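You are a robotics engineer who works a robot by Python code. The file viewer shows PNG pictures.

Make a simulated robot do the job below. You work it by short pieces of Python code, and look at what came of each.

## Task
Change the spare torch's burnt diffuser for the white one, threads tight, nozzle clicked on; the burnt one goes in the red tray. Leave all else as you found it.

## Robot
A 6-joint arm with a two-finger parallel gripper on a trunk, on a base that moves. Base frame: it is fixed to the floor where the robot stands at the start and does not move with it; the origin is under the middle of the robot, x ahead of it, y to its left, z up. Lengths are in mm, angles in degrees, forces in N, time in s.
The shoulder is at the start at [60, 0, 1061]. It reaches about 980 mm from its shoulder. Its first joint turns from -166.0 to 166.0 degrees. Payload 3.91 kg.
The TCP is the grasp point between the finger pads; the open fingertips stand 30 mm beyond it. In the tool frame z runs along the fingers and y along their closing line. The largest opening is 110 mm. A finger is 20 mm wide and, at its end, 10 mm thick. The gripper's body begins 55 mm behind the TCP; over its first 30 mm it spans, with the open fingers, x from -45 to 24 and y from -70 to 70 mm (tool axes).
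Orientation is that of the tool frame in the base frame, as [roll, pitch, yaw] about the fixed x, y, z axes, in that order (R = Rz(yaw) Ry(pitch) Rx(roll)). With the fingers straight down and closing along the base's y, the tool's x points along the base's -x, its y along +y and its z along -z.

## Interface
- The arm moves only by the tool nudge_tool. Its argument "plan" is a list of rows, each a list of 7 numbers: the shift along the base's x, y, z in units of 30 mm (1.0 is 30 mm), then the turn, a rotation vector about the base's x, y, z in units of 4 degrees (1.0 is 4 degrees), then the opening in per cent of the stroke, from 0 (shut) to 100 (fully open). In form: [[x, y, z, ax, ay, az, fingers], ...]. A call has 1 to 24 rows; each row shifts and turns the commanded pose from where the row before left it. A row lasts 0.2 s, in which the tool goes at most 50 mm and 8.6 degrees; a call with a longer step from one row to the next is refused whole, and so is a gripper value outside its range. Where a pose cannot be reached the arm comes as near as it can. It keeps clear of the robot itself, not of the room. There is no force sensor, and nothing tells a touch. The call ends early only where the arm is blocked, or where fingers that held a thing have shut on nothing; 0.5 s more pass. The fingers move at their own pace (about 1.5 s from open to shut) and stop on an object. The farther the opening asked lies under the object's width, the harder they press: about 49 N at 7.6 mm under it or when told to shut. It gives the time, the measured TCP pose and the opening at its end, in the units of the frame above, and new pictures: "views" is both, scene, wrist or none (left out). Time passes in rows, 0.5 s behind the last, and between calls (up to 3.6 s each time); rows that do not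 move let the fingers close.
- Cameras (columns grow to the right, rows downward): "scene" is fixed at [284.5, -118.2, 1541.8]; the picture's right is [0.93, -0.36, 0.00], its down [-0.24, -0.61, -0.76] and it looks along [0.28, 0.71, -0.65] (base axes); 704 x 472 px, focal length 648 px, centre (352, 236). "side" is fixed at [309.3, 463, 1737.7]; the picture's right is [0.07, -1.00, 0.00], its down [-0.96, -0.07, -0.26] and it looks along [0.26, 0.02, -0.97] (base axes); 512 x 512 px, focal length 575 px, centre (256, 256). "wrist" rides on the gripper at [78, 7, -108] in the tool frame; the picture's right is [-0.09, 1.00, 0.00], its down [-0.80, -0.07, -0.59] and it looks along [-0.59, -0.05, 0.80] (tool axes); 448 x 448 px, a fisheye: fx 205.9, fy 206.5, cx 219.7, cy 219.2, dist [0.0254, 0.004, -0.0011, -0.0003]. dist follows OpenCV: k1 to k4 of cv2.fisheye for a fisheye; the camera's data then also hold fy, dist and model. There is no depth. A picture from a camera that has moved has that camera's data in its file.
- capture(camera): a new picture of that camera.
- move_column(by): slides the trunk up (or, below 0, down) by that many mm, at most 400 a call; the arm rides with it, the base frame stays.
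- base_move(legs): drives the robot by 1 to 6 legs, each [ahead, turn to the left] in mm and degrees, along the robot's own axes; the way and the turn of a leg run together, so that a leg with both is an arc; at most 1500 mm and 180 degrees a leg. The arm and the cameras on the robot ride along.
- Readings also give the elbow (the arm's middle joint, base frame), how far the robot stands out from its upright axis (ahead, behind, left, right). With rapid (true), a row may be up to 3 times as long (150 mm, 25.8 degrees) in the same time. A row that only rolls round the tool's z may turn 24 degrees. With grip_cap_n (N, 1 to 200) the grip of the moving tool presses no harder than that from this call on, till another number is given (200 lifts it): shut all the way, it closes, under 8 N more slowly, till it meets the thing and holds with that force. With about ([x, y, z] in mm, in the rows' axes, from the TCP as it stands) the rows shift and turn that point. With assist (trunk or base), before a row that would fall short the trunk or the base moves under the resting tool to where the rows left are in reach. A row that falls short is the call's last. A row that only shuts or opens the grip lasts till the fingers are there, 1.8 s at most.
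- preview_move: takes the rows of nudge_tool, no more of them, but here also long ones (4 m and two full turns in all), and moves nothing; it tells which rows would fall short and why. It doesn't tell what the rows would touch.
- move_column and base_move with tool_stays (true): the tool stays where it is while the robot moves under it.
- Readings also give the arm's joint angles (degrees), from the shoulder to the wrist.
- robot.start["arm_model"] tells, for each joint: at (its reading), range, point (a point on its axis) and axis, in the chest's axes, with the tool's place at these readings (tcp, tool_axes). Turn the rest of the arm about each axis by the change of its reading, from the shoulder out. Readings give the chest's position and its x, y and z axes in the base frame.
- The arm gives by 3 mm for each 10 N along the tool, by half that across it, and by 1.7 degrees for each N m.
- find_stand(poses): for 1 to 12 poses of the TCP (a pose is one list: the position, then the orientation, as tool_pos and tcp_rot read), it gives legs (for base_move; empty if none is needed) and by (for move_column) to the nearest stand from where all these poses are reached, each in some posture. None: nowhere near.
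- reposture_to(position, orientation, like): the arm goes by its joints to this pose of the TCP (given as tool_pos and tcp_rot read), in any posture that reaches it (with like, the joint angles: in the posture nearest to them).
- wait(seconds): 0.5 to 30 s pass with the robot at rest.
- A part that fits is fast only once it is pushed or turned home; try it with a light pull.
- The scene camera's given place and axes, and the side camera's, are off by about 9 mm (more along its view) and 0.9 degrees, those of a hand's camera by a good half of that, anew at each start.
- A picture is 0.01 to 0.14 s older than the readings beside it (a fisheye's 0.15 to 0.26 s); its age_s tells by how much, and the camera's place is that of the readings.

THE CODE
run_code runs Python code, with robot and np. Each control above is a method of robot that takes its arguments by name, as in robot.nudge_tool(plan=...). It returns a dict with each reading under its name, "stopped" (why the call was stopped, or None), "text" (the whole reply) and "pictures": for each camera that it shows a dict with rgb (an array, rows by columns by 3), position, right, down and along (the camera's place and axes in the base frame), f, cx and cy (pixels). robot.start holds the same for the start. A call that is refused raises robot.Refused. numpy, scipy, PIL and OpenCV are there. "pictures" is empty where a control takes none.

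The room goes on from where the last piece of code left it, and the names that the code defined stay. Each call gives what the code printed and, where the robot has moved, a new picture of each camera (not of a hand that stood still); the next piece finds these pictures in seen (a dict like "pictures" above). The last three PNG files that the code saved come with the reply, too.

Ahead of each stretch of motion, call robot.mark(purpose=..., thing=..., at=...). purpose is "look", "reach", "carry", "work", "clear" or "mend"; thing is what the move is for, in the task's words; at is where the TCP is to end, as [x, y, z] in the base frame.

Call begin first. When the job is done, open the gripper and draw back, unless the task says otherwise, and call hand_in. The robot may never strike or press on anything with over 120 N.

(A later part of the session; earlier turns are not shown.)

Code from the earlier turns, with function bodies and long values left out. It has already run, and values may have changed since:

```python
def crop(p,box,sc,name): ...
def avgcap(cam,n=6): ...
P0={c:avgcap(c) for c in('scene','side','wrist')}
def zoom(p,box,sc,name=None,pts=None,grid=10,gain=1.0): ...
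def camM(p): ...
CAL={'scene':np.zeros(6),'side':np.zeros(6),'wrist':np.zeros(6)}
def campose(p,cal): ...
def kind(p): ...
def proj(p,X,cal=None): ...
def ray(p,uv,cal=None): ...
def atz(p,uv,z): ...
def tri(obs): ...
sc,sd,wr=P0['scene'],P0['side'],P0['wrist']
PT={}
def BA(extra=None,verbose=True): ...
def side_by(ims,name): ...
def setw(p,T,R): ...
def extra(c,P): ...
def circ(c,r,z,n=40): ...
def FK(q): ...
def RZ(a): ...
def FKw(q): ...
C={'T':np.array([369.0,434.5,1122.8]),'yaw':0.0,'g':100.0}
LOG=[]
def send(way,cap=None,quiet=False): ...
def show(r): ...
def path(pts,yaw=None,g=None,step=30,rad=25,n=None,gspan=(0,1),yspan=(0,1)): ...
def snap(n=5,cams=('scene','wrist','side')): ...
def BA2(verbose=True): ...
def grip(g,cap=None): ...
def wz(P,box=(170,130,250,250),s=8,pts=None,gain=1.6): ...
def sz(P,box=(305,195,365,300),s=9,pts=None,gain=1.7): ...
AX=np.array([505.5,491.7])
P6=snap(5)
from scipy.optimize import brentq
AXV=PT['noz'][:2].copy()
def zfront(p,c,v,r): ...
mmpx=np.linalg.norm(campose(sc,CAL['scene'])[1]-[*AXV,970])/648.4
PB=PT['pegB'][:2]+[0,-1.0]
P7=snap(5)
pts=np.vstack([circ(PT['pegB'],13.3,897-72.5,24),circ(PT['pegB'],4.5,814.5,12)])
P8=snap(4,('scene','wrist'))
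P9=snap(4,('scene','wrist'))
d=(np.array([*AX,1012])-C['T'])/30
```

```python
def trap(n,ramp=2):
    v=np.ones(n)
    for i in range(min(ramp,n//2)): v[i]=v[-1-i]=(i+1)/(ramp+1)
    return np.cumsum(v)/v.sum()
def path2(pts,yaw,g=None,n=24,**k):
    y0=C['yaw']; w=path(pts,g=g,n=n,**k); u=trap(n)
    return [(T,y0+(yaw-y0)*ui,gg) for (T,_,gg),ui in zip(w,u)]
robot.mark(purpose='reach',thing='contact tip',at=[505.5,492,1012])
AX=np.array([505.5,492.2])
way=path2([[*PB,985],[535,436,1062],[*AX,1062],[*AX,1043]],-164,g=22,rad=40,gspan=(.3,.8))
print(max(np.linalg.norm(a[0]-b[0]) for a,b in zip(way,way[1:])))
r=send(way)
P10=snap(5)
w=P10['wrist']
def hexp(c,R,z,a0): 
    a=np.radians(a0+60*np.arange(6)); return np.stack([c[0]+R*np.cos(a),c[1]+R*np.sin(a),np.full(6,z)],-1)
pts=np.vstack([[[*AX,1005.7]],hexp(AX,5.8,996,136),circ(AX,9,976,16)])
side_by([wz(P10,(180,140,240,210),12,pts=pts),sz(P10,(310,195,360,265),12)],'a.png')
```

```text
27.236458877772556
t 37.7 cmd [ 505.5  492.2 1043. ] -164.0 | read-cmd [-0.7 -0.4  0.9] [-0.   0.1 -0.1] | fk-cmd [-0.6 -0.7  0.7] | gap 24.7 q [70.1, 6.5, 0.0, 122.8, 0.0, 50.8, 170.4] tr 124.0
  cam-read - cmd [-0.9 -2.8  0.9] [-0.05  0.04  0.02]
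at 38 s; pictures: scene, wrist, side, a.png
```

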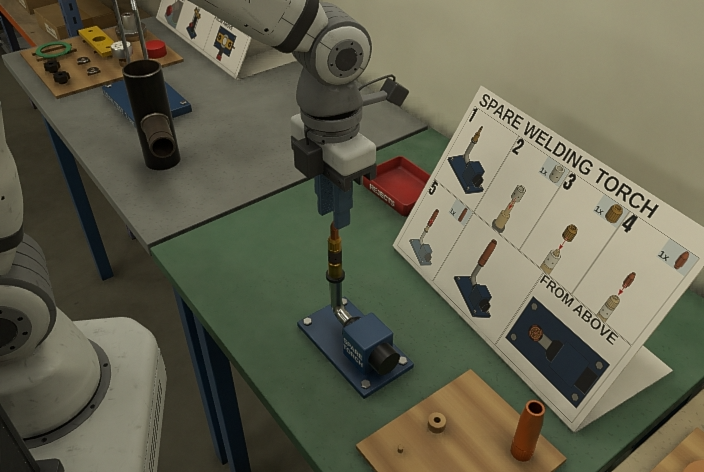

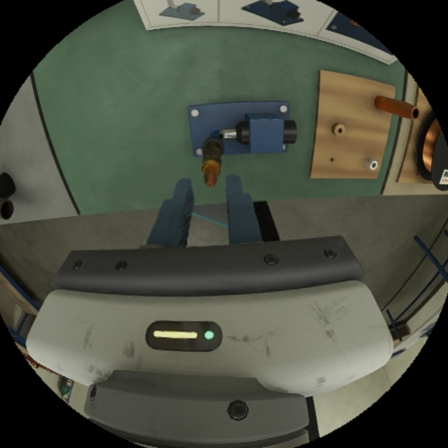

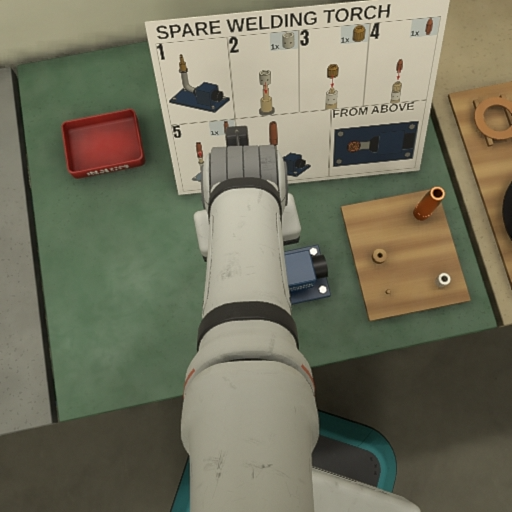

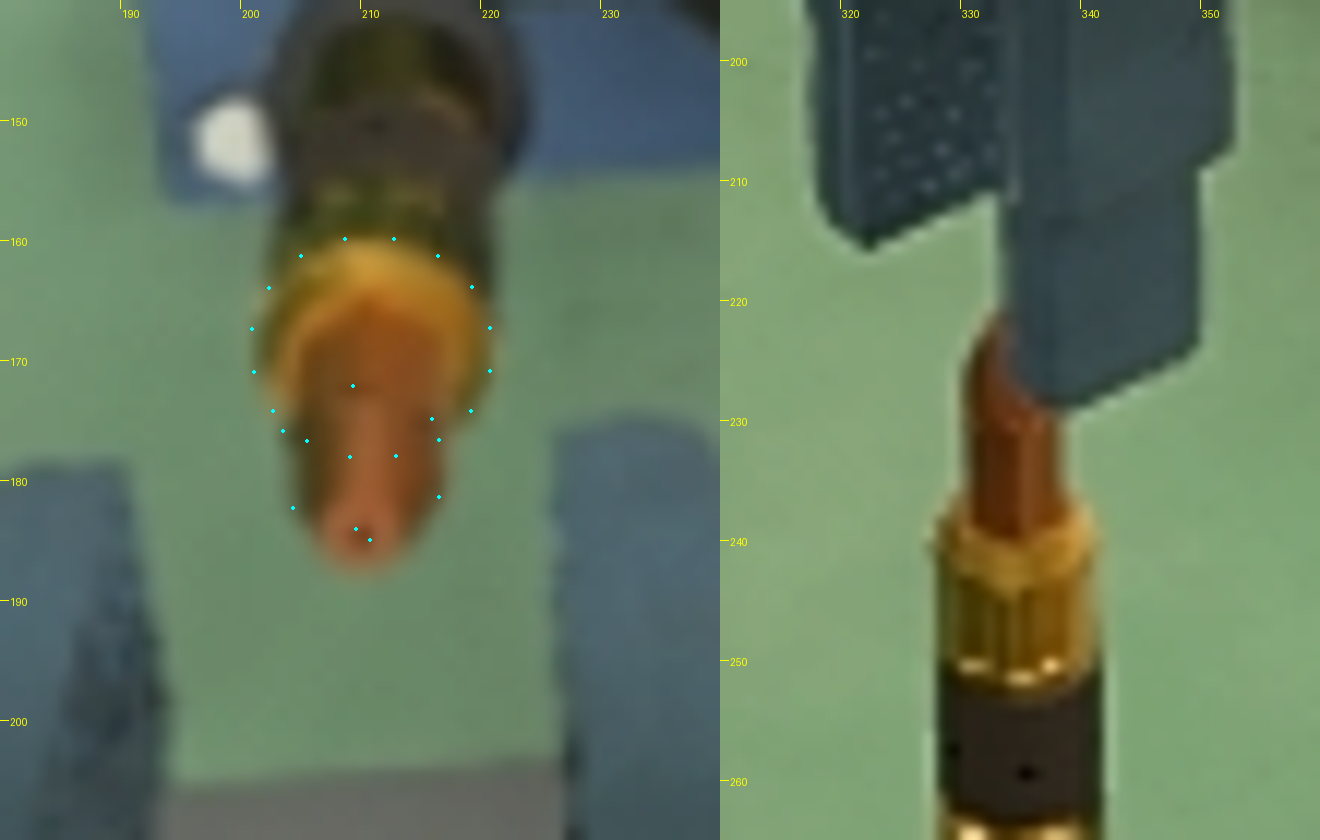

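```python
def fkz(r=None):
    r=r or LOG[-1][2]; return FKw(r['joint angles'])[0][2]-0.5
def fkxy(r=None):
    r=r or LOG[-1][2]; return FKw(r['joint angles'])[0][:2]
def off(P,uv,z):
    """world xy of a point (known world z) relative to the tool axis"""
    w=dict(P['wrist']); T=w['T'].copy(); T[2]=P.get('z',fkz()); setw(w,T,w['R']); return (atz(w,uv,z)-T)[:2]
print(off(P10,(210.1,184.6),1005.7), fkxy()+off(P10,(210.1,184.6),1005.7))
r=send(path([[*AX,1011.5]],step=9))
P11=snap(5,('scene','wrist'))
pts=np.vstack([[[*AX,1005.7]],hexp(AX,5.8,996,136),circ(AX,9,976,16)])
side_by([wz(P11,(180,150,240,220),12,pts=pts),sz(P11,(310,195,360,265),12)],'a.png')
```

```text
[-0.51174256 -0.40561849] [504.41083509 491.11026034]
t 39.2 cmd [ 505.5  492.2 1011.5] -164.0 | read-cmd [-1.6 -0.6  1. ] [-0.   0.1  0. ] | fk-cmd [-1.3 -0.3  1. ] | gap 24.7 q [70.0, 9.3, 0.0, 125.1, -0.1, 45.8, 170.4] tr 124.0
  cam-read - cmd [-1.5 -1.1  2.3] [-0.07  0.28 -0.02]
at 39 s; pictures: scene, wrist, side, a.png
```

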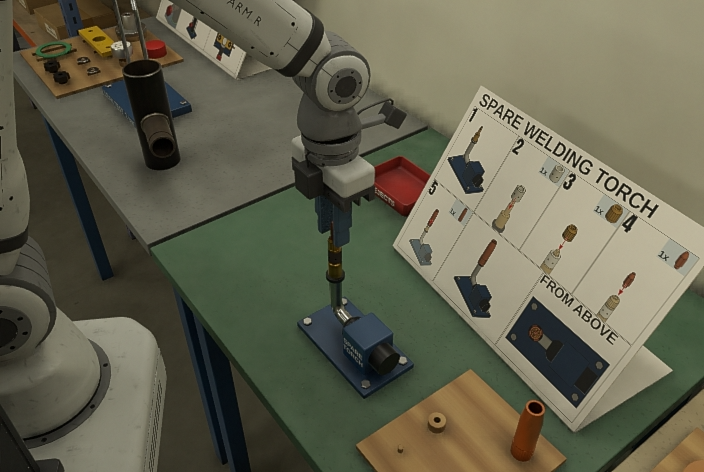

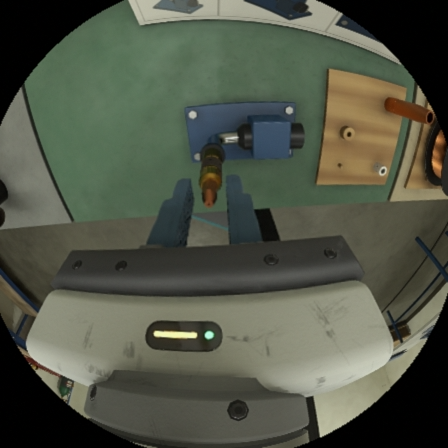

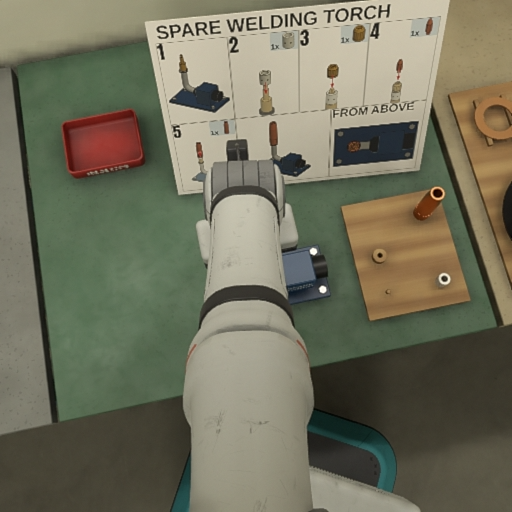

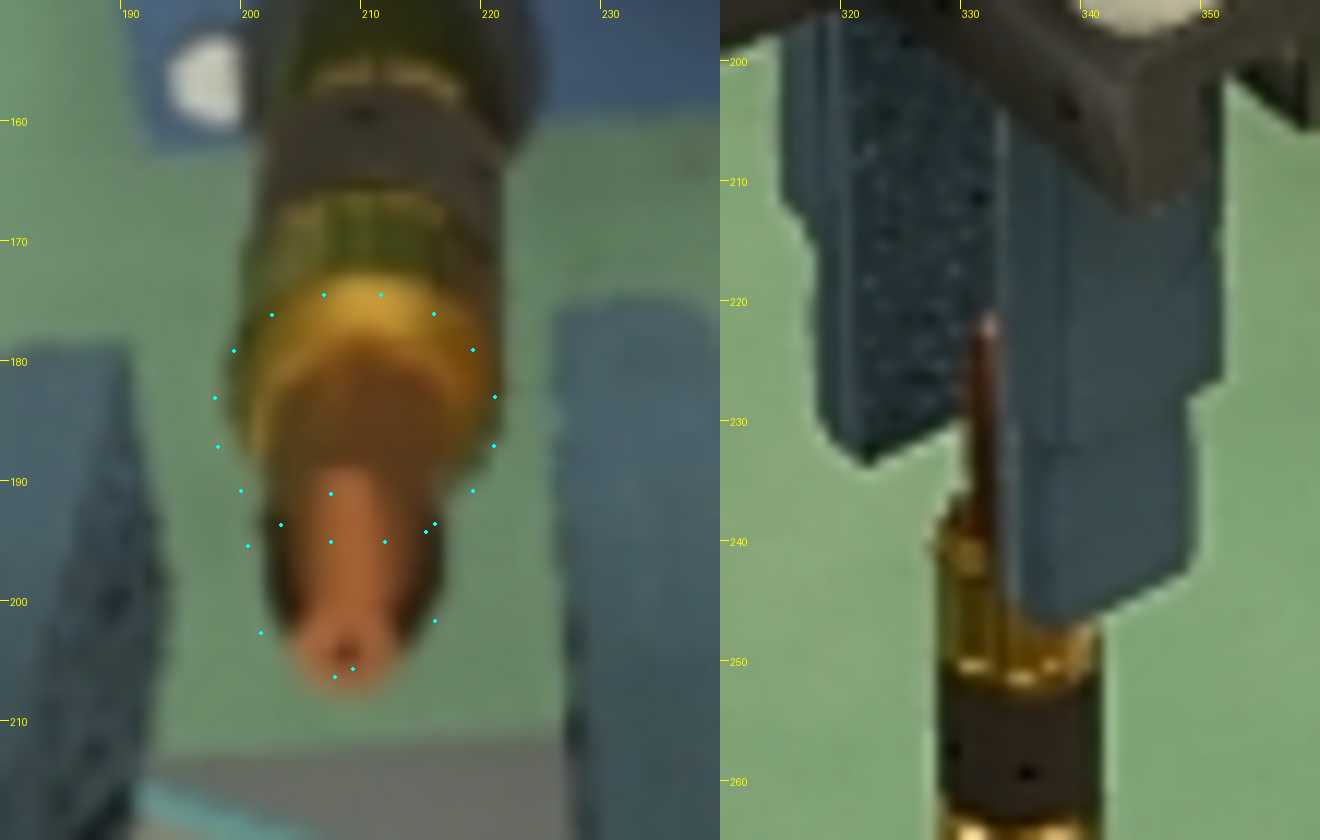

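```python
AX=np.array([505.7,491.7])
def turn(y1,dz=0,rate=18,g=None,quiet=False,cap=None):
    y0=C['yaw'];T=C['T'].copy();g=C['g'] if g is None else g
    n=int(np.ceil(abs(y1-y0)/rate))+2; u=trap(n,2)
    way=[(T+[0,0,dz*a],y0+(y1-y0)*a,g) for a in u]
    try: return send(way,quiet=quiet,cap=cap)
    except robot.Refused as e:
        print('refused:',str(e)[:200])
        st=np.abs(np.diff(np.r_[0,u])*(y1-y0)); ok=(st<=8.5).astype(float); zz=np.cumsum(ok)/ok.sum()
        return send([(T+[0,0,dz*b],y0+(y1-y0)*a,g) for a,b in zip(u,zz)],quiet=quiet,cap=cap)
robot.mark(purpose='work',thing='contact tip (unscrew)',at=[505.7,491.7,1014])
r=send([(np.array([*AX,1011.5]),-164,16),(np.array([*AX,1011.5]),-164,0)])
Q0=snap(4,('scene','wrist'))
r=turn(-44,dz=0.6,rate=8.3)
Q1=snap(4,('scene','wrist'))
WB=(185,150,235,220);SB=(312,205,358,275)
side_by([wz(Q0,WB,12),wz(Q1,WB,12)],'a.png'); side_by([sz(Q0,SB,12),sz(Q1,SB,12)],'b.png')
```

```text
t 40.6 cmd [ 505.7  491.7 1011.5] -164 | read-cmd [-1.  -1.3  1.2] [ 0.1  0.1 -0. ] | fk-cmd [-0.8 -0.6  0.8] | gap 10.2 q [70.2, 9.4, 0.0, 125.0, 0.1, 45.8, 170.1] tr 124.0
  cam-read - cmd [-0.8 -0.7  0.8] [ 0.02  0.24 -0.04]
t 44.4 cmd [ 505.7  491.7 1012.1] -44.0 | read-cmd [-0.7 -1.3  1. ] [-0.1 -0.  -0. ] | fk-cmd [-0.4 -0.4  0.9] | gap 10.2 q [70.1, 9.3, 0.0, 125.0, -0.1, 45.7, 50.5] tr 124.0
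  cam-read - cmd [ 0.5 -1.3  1.6] [-0.15 -0.08 -0.04]
at 44 s; pictures: scene, wrist, side, a.png, b.png
```

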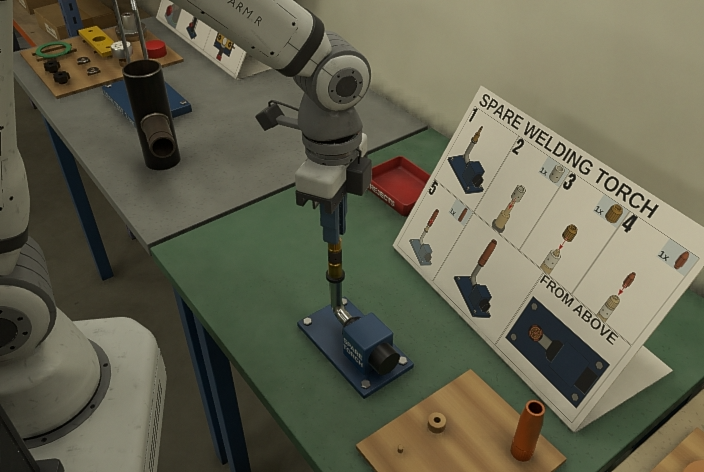

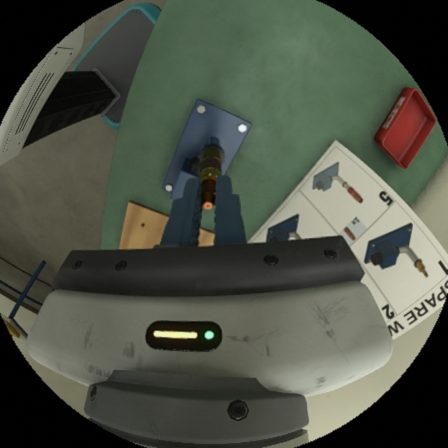

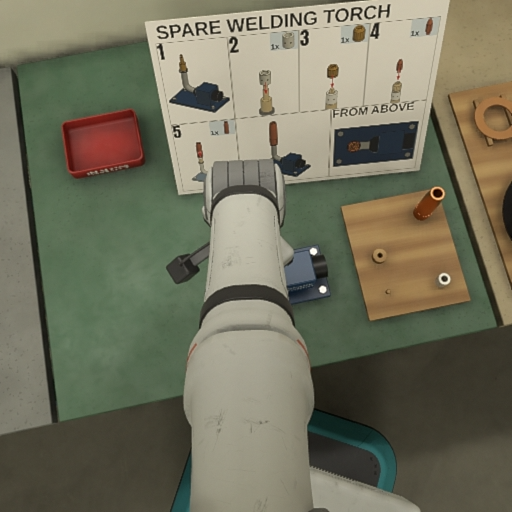

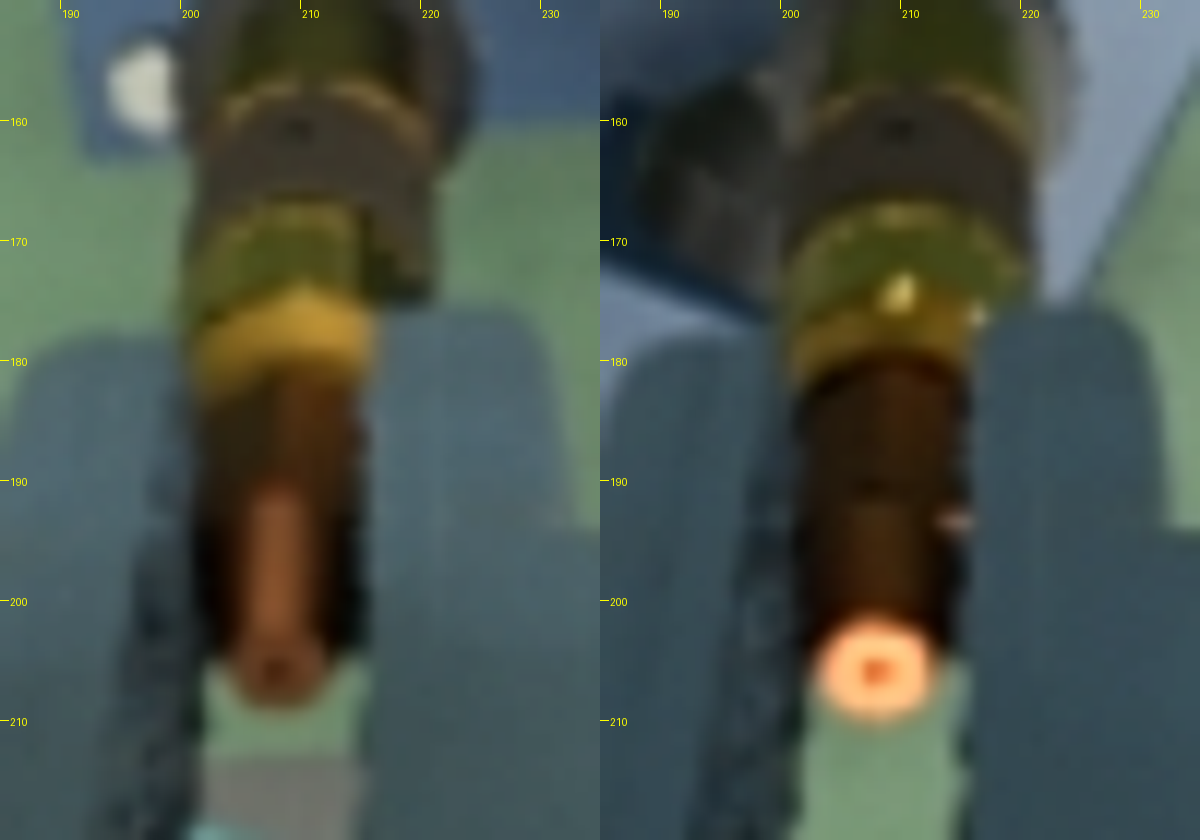

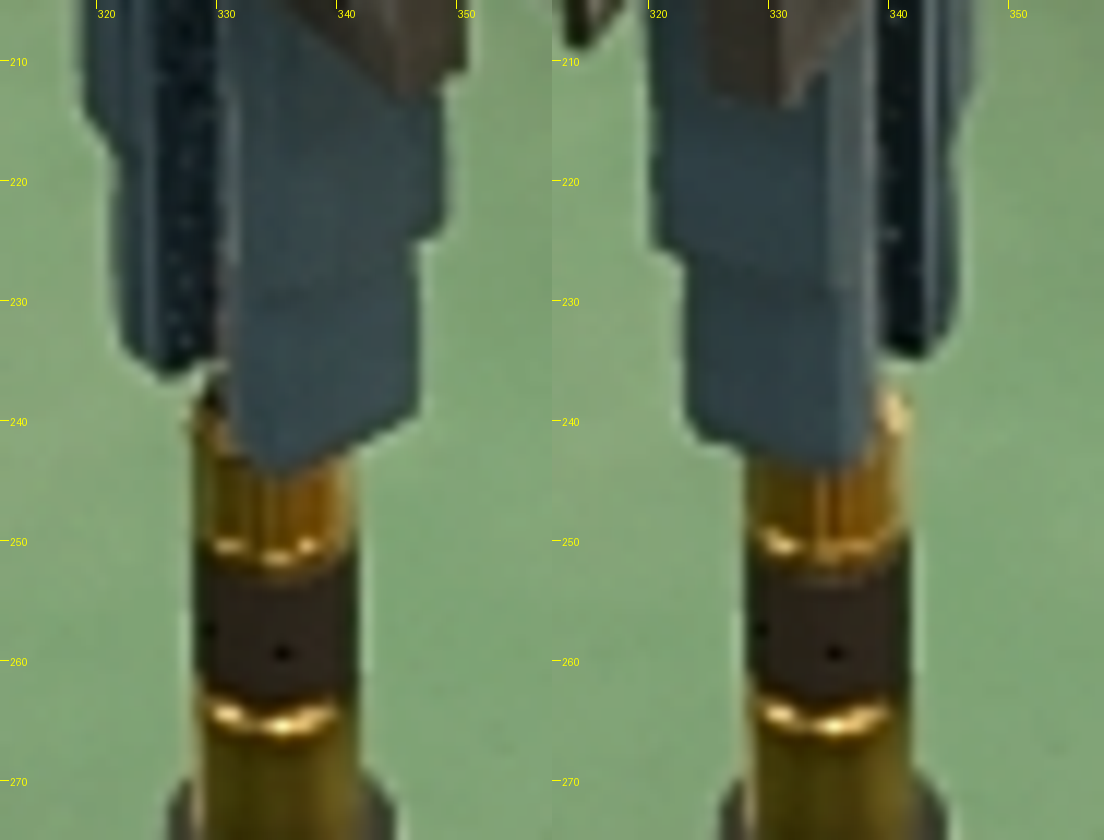

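```python
Q1=snap(10,('scene','wrist'))
B=(324,234,346,270)
side_by([sz(P,B,16,gain=2.2) for P in(P7,P11,Q0,Q1)],'a.png')
B=(196,154,226,190)
side_by([wz(P,B,16,gain=2.5) for P in(P11,Q0,Q1)],'b.png')
```

```text
cam-read - cmd [ 0.5 -1.3  1.6] [-0.15 -0.08 -0.04]
at 44 s; pictures: a.png, b.png
```

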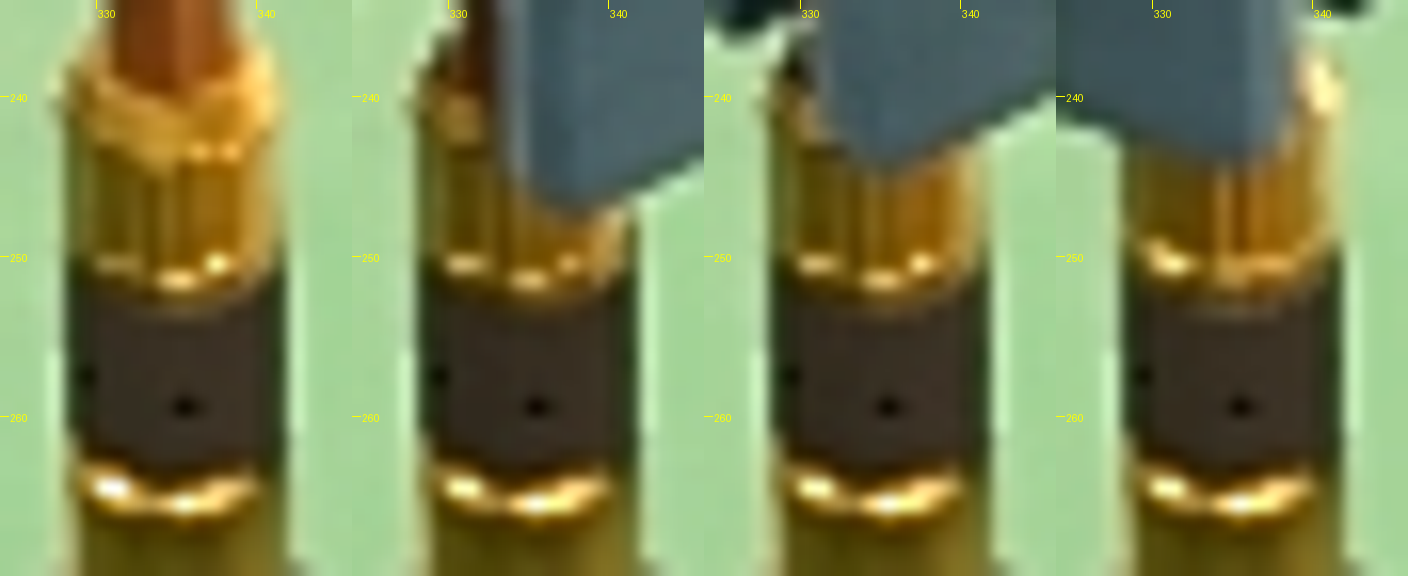

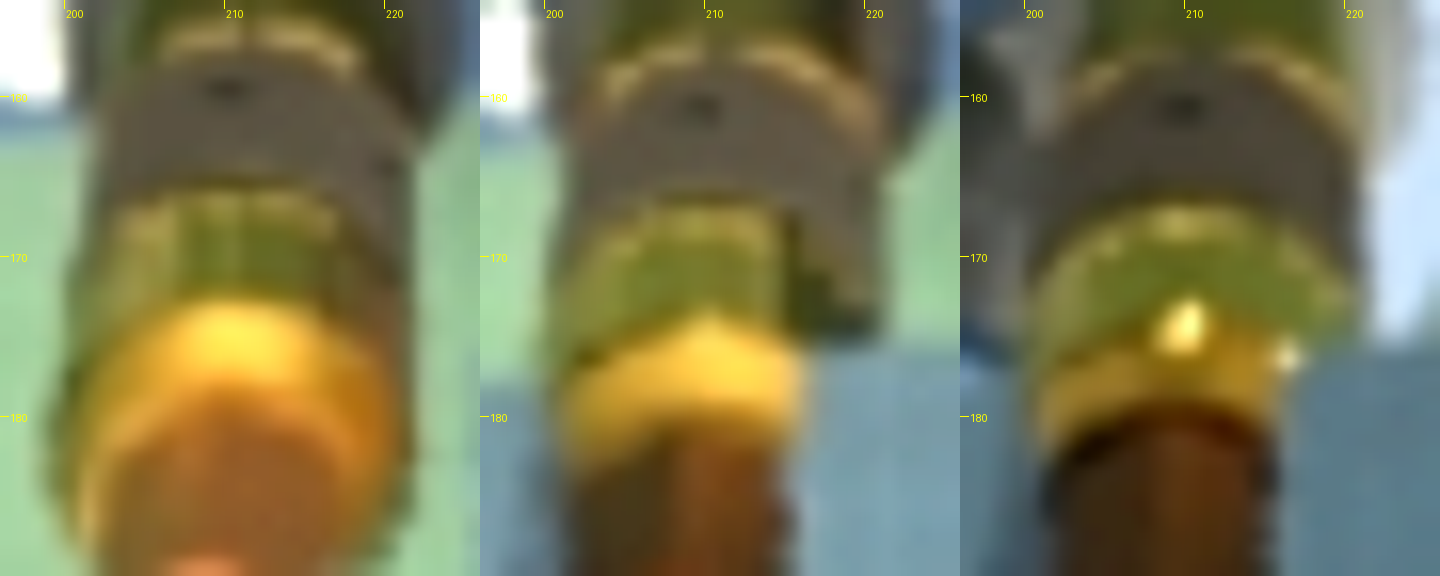

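```python
r=turn(70,dz=0.7,rate=16)
Q2=snap(8,('scene','wrist'))
B=(322,218,348,270)
side_by([sz(P,B,14,gain=2.2) for P in(P7,Q1,Q2)],'a.png')
B=(196,154,226,212)
side_by([wz(P,B,14,gain=2.5) for P in(Q0,Q1,Q2)],'b.png')
```

```text
t 46.9 cmd [ 505.7  491.7 1012.8] 70.0 | read-cmd [-0.7 -0.1  1.2] [ 0.3 -0.1  0.4] | fk-cmd [-0.6 -0.8  0.3] | gap 10.2 q [70.3, 9.2, 0.0, 125.1, 0.3, 45.6, -64.4] tr 124.0
  cam-read - cmd [-0.6 -1.1  0.1] [ 0.28 -0.13  0.43]
at 47 s; pictures: scene, wrist, side, a.png, b.png
```

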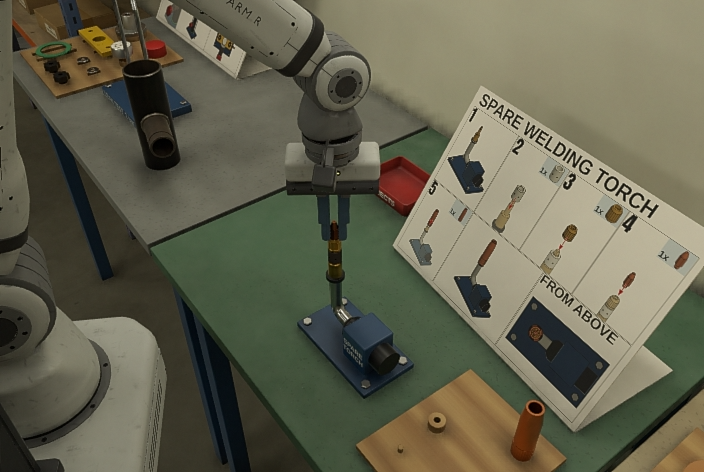

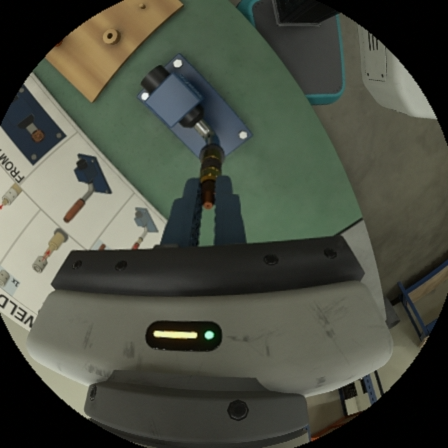

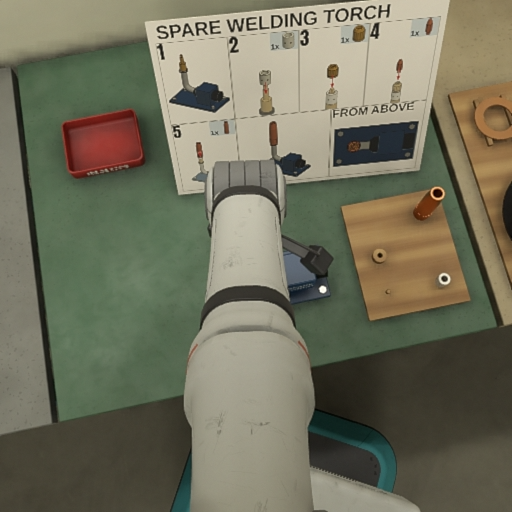

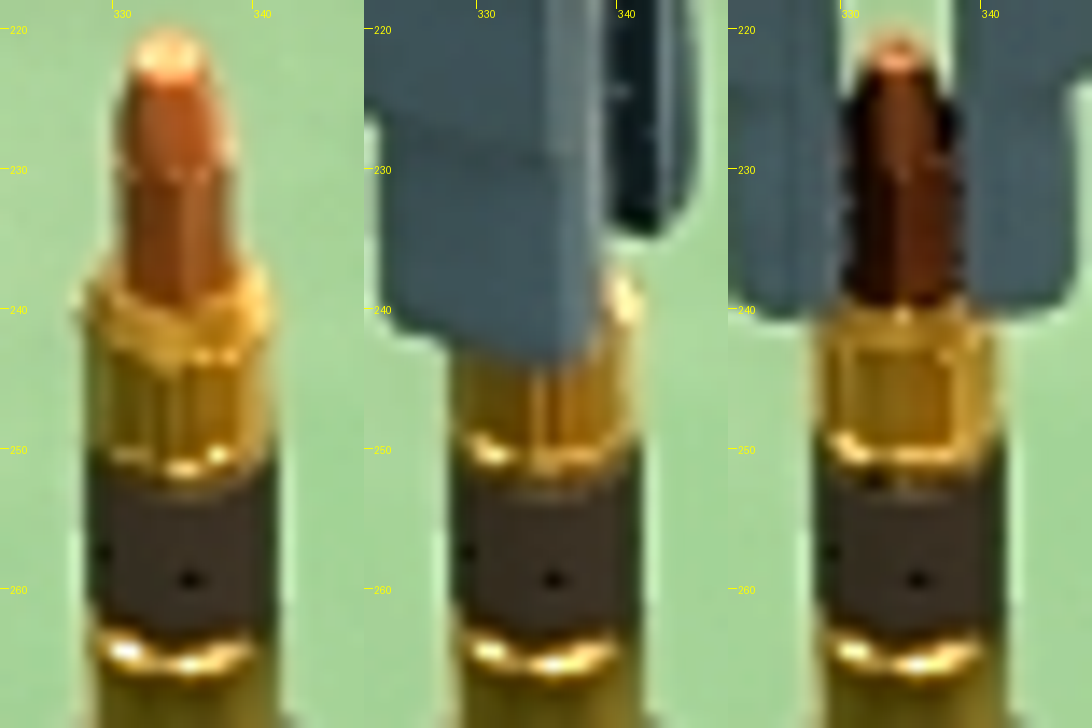

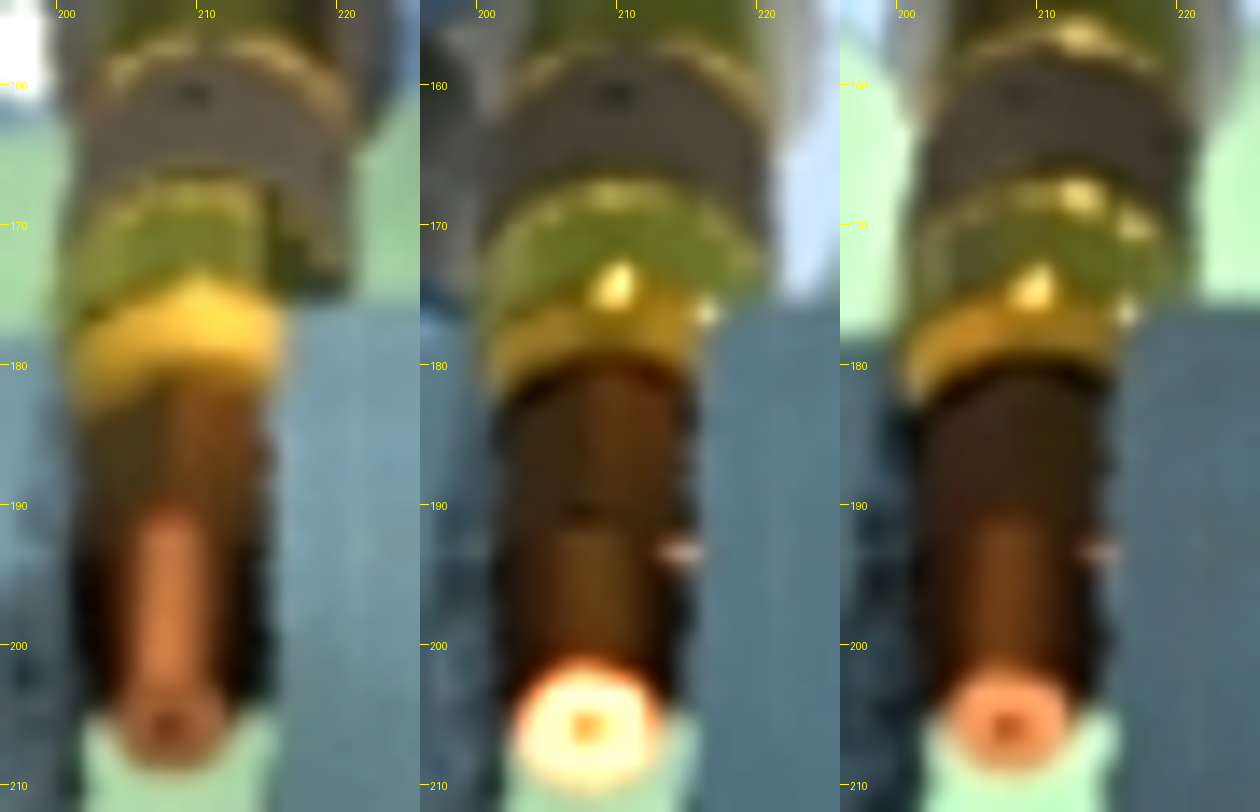

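```python
robot.mark(purpose='work',thing='tip holder with contact tip (unscrew)',at=[505.7,491.7,1016])
r=turn(166,dz=2.4,rate=16)
print('fkz',fkz())
Q3=snap(8,('scene','wrist'))
B=(322,218,348,270)
side_by([sz(P,B,14,gain=2.2) for P in(P7,Q0,Q3)],'a.png')
B=(196,154,226,212)
side_by([wz(P,B,14,gain=2.5) for P in(Q0,Q2,Q3)],'b.png')
```

```text
t 48.8 cmd [ 505.7  491.7 1015.2] 166.0 | read-cmd [-0.6 -0.2 -0.8] [0.1 0.5 0.4] | fk-cmd [-0.6 -0.8 -1.4] | gap 10.2 q [70.3, 9.4, 0.0, 124.7, 0.3, 46.4, -160.4] tr 124.0
fkz 1013.3190480139726
  cam-read - cmd [ 0.1 -1.5 -1.7] [0.21 0.51 0.33]
at 49 s; pictures: scene, wrist, side, a.png, b.png
```

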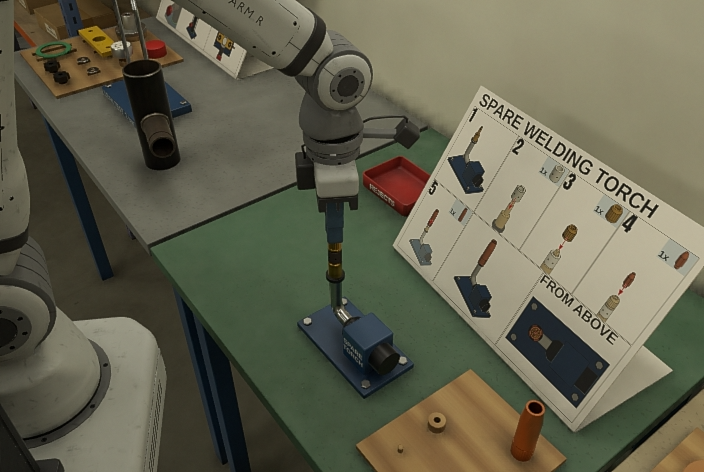

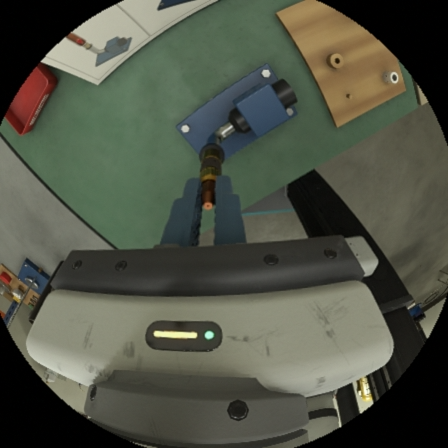

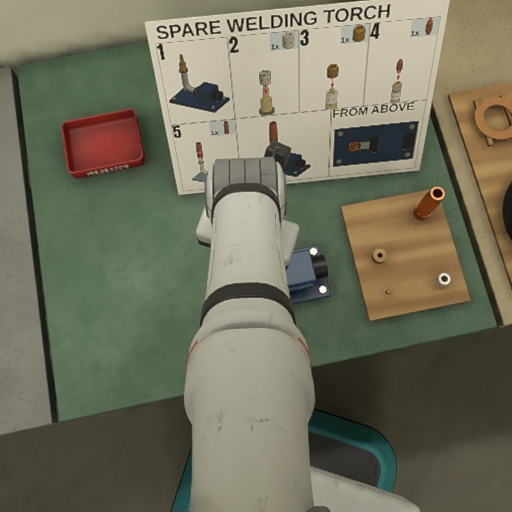

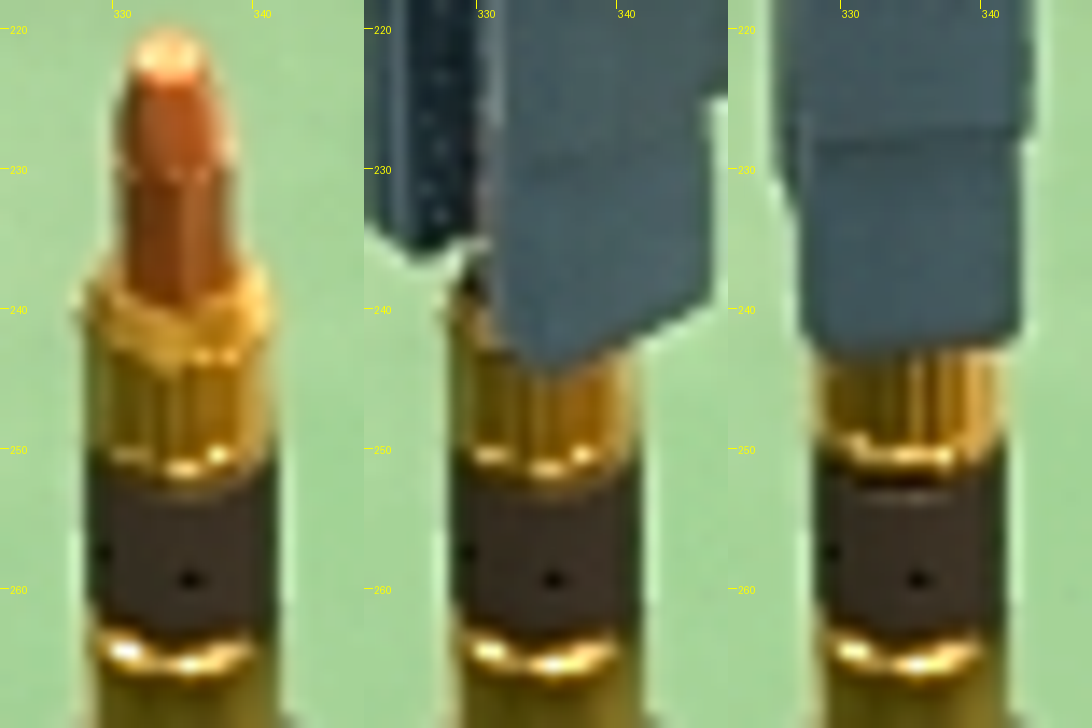

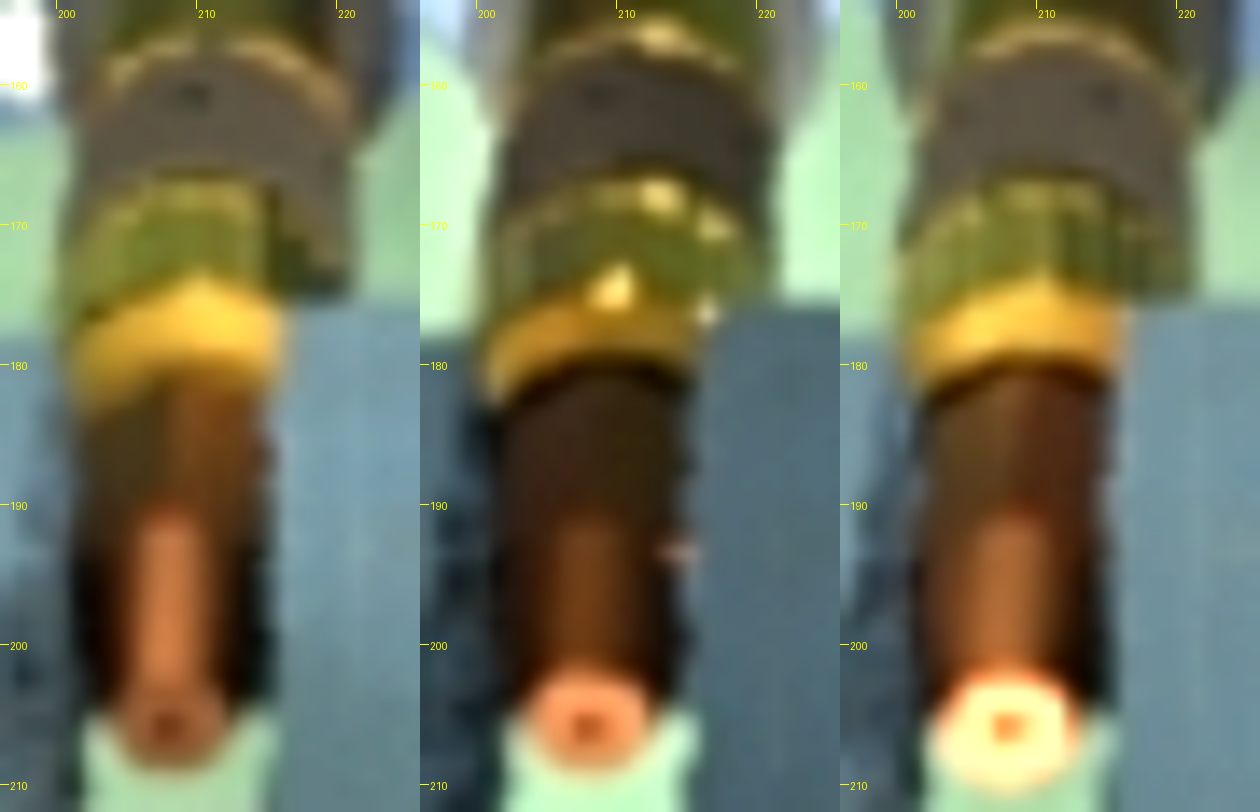

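```python
TOT=330
def regrip(y_to,z,gopen=20,cap=None):
    y0=C['yaw'];T=np.array([*AX,z])
    n=int(np.ceil(abs(y_to-y0)/23))+2;u=trap(n,2)
    way=[(T,y0,C['g']),(T,y0,gopen)]+[(T,y0+(y_to-y0)*a,gopen) for a in u]+[(T,y_to,gopen)]
    r=send(way); P=snap(3,('scene','wrist'))
    r=grip(0,cap); return P
Qa=regrip(-134,1013.0)
z0=fkz(); Qb=snap(4,('scene','wrist'))
r=turn(166,dz=3.4,rate=16); TOT+=300
print('z0',z0,'fkz',fkz())
Q4=snap(8,('scene','wrist'))
B=(322,214,348,270)
side_by([sz(P,B,14,gain=2.2) for P in(Qa,Qb,Q4)],'a.png')
B=(196,154,226,212)
side_by([wz(P,B,14,gain=2.5) for P in(Qa,Qb,Q4)],'b.png')
```

```text
t 52.9 cmd [ 505.7  491.7 1013. ] -134 | read-cmd [-1.1 -0.2  1.4] [-0.2  0.1 -0.4] | fk-cmd [-1.  -0.   0.7] | gap 22.4 q [70.0, 9.2, 0.0, 125.0, -0.2, 45.9, 140.9] tr 124.0
  cam-read - cmd [-0.3 -0.6  0.5] [-0.15  0.09 -0.26]
t 53.6 cmd [ 505.7  491.7 1013. ] -134 | read-cmd [-0.6 -0.1  1.2] [-0.1  0.1  0.2] | fk-cmd [-0.6 -0.7  0.5] | gap 10.6 q [70.1, 9.3, 0.0, 124.9, -0.2, 46.0, 140.3] tr 124.0
  cam-read - cmd [-0.  -1.3  1.7] [-0.21  0.17  0.17]
t 58.2 cmd [ 505.7  491.7 1016.4] 166.0 | read-cmd [-0.9 -1.5 -1.6] [0.1 0.3 0.2] | fk-cmd [-0.2 -0.1 -1.2] | gap 10.6 q [70.1, 9.2, 0.0, 124.7, 0.0, 46.3, -159.9] tr 124.0
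z0 1012.9813490581323 fkz 1014.6878663903024
  cam-read - cmd [-0.6 -0.9 -2.5] [0.02 0.32 0.21]
at 58 s; pictures: scene, wrist, side, a.png, b.png
```

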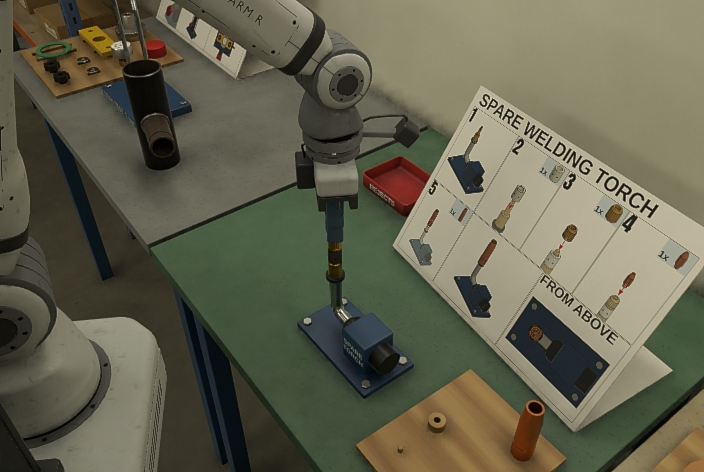

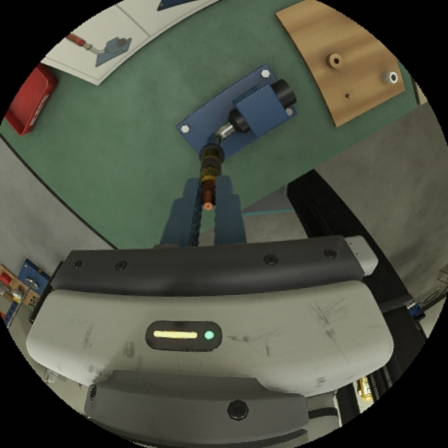

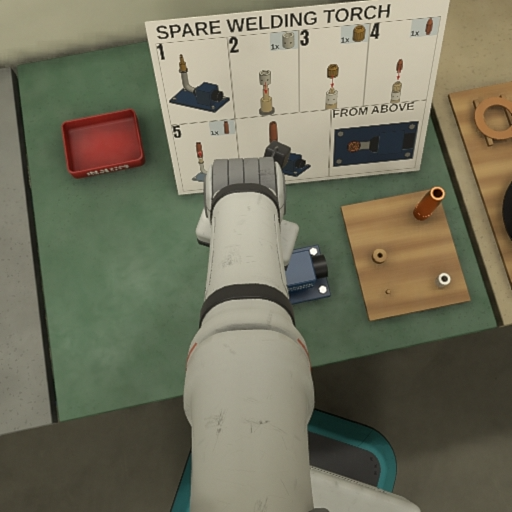

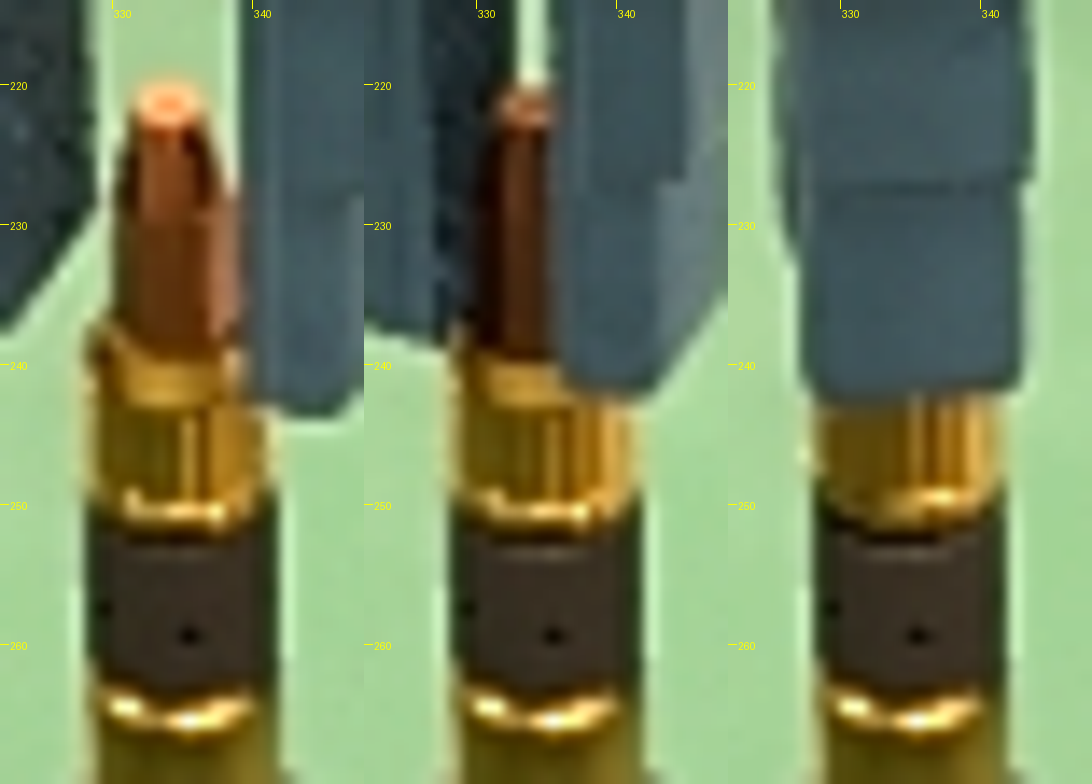

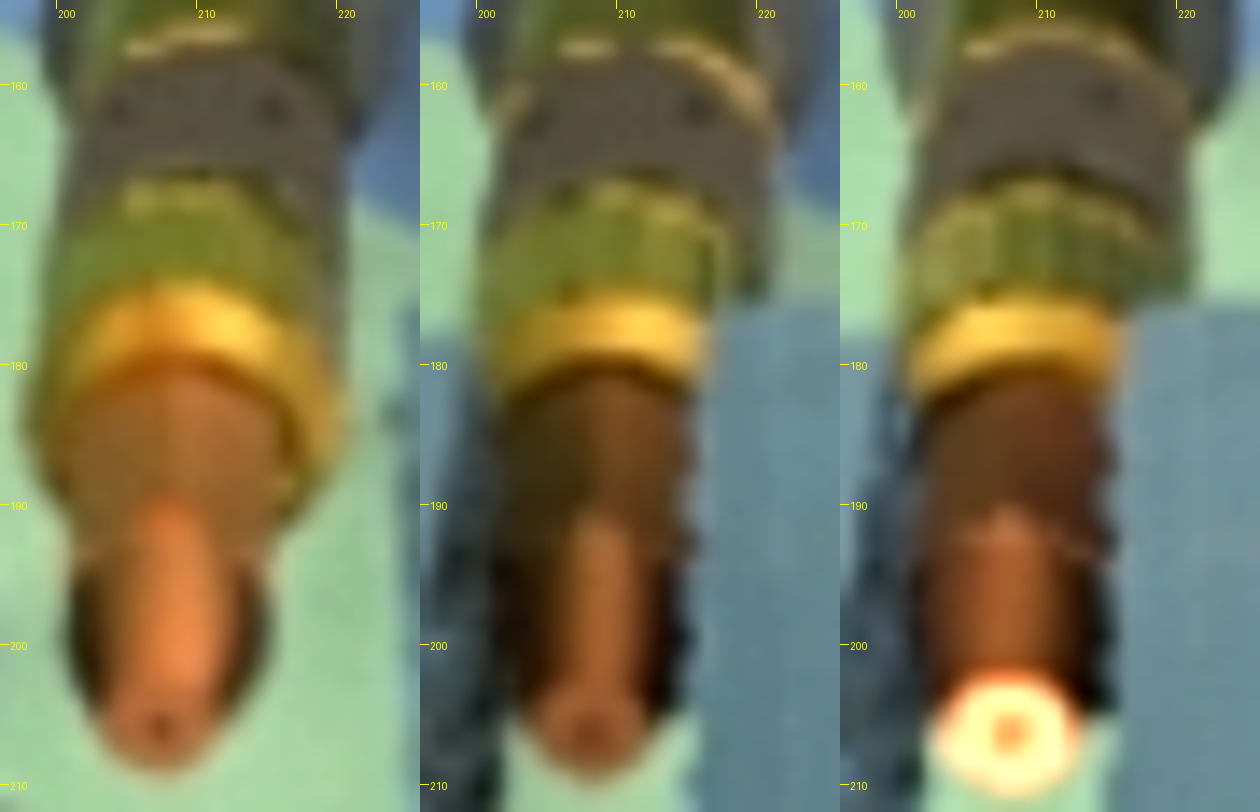

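```python
Qa=regrip(-134,1014.3)
z0=fkz(); Qb=snap(4,('scene','wrist'))
r=turn(16,dz=3.2,rate=16); TOT+=150
print('z0',z0,'fkz',fkz())
Q5=snap(8,('scene','wrist'))
B=(322,214,348,270)
side_by([sz(P,B,14,gain=2.2) for P in(Qa,Qb,Q5)],'a.png')
B=(196,154,226,212)
side_by([wz(P,B,14,gain=2.5) for P in(Qa,Qb,Q5)],'b.png')
```

```text
t 62.3 cmd [ 505.7  491.7 1014.3] -134 | read-cmd [-0.7 -1.7  0.9] [-0.1  0.1  0.1] | fk-cmd [ 0.3 -1.3  0.9] | gap 22.6 q [70.2, 9.2, 0.0, 124.7, -0.2, 46.2, 140.4] tr 124.0
  cam-read - cmd [-0.3 -2.5  1.1] [-0.21  0.19 -0.11]
t 63.0 cmd [ 505.7  491.7 1014.3] -134 | read-cmd [-1.8 -0.1 -0.2] [-0.1  0.3 -0. ] | fk-cmd [-0.1 -0.4  0.9] | gap 10.2 q [70.1, 9.2, 0.0, 124.7, -0.1, 46.3, 140.5] tr 124.0
  cam-read - cmd [-0.6 -2.   1.1] [-0.22  0.31 -0.04]
t 65.8 cmd [ 505.7  491.7 1017.5] 16.0 | read-cmd [-0.5  0.5 -2. ] [-0.  -0.3  0.2] | fk-cmd [-0.9  0.1 -2.5] | gap 10.5 q [70.1, 9.0, 0.0, 125.0, 0.1, 45.9, -9.9] tr 124.0
z0 1014.6881220659545 fkz 1014.5274029891132
  cam-read - cmd [ 0.2 -1.2 -1.7] [ 0.03 -0.25  0.08]
at 66 s; pictures: scene, wrist, side, a.png, b.png
```

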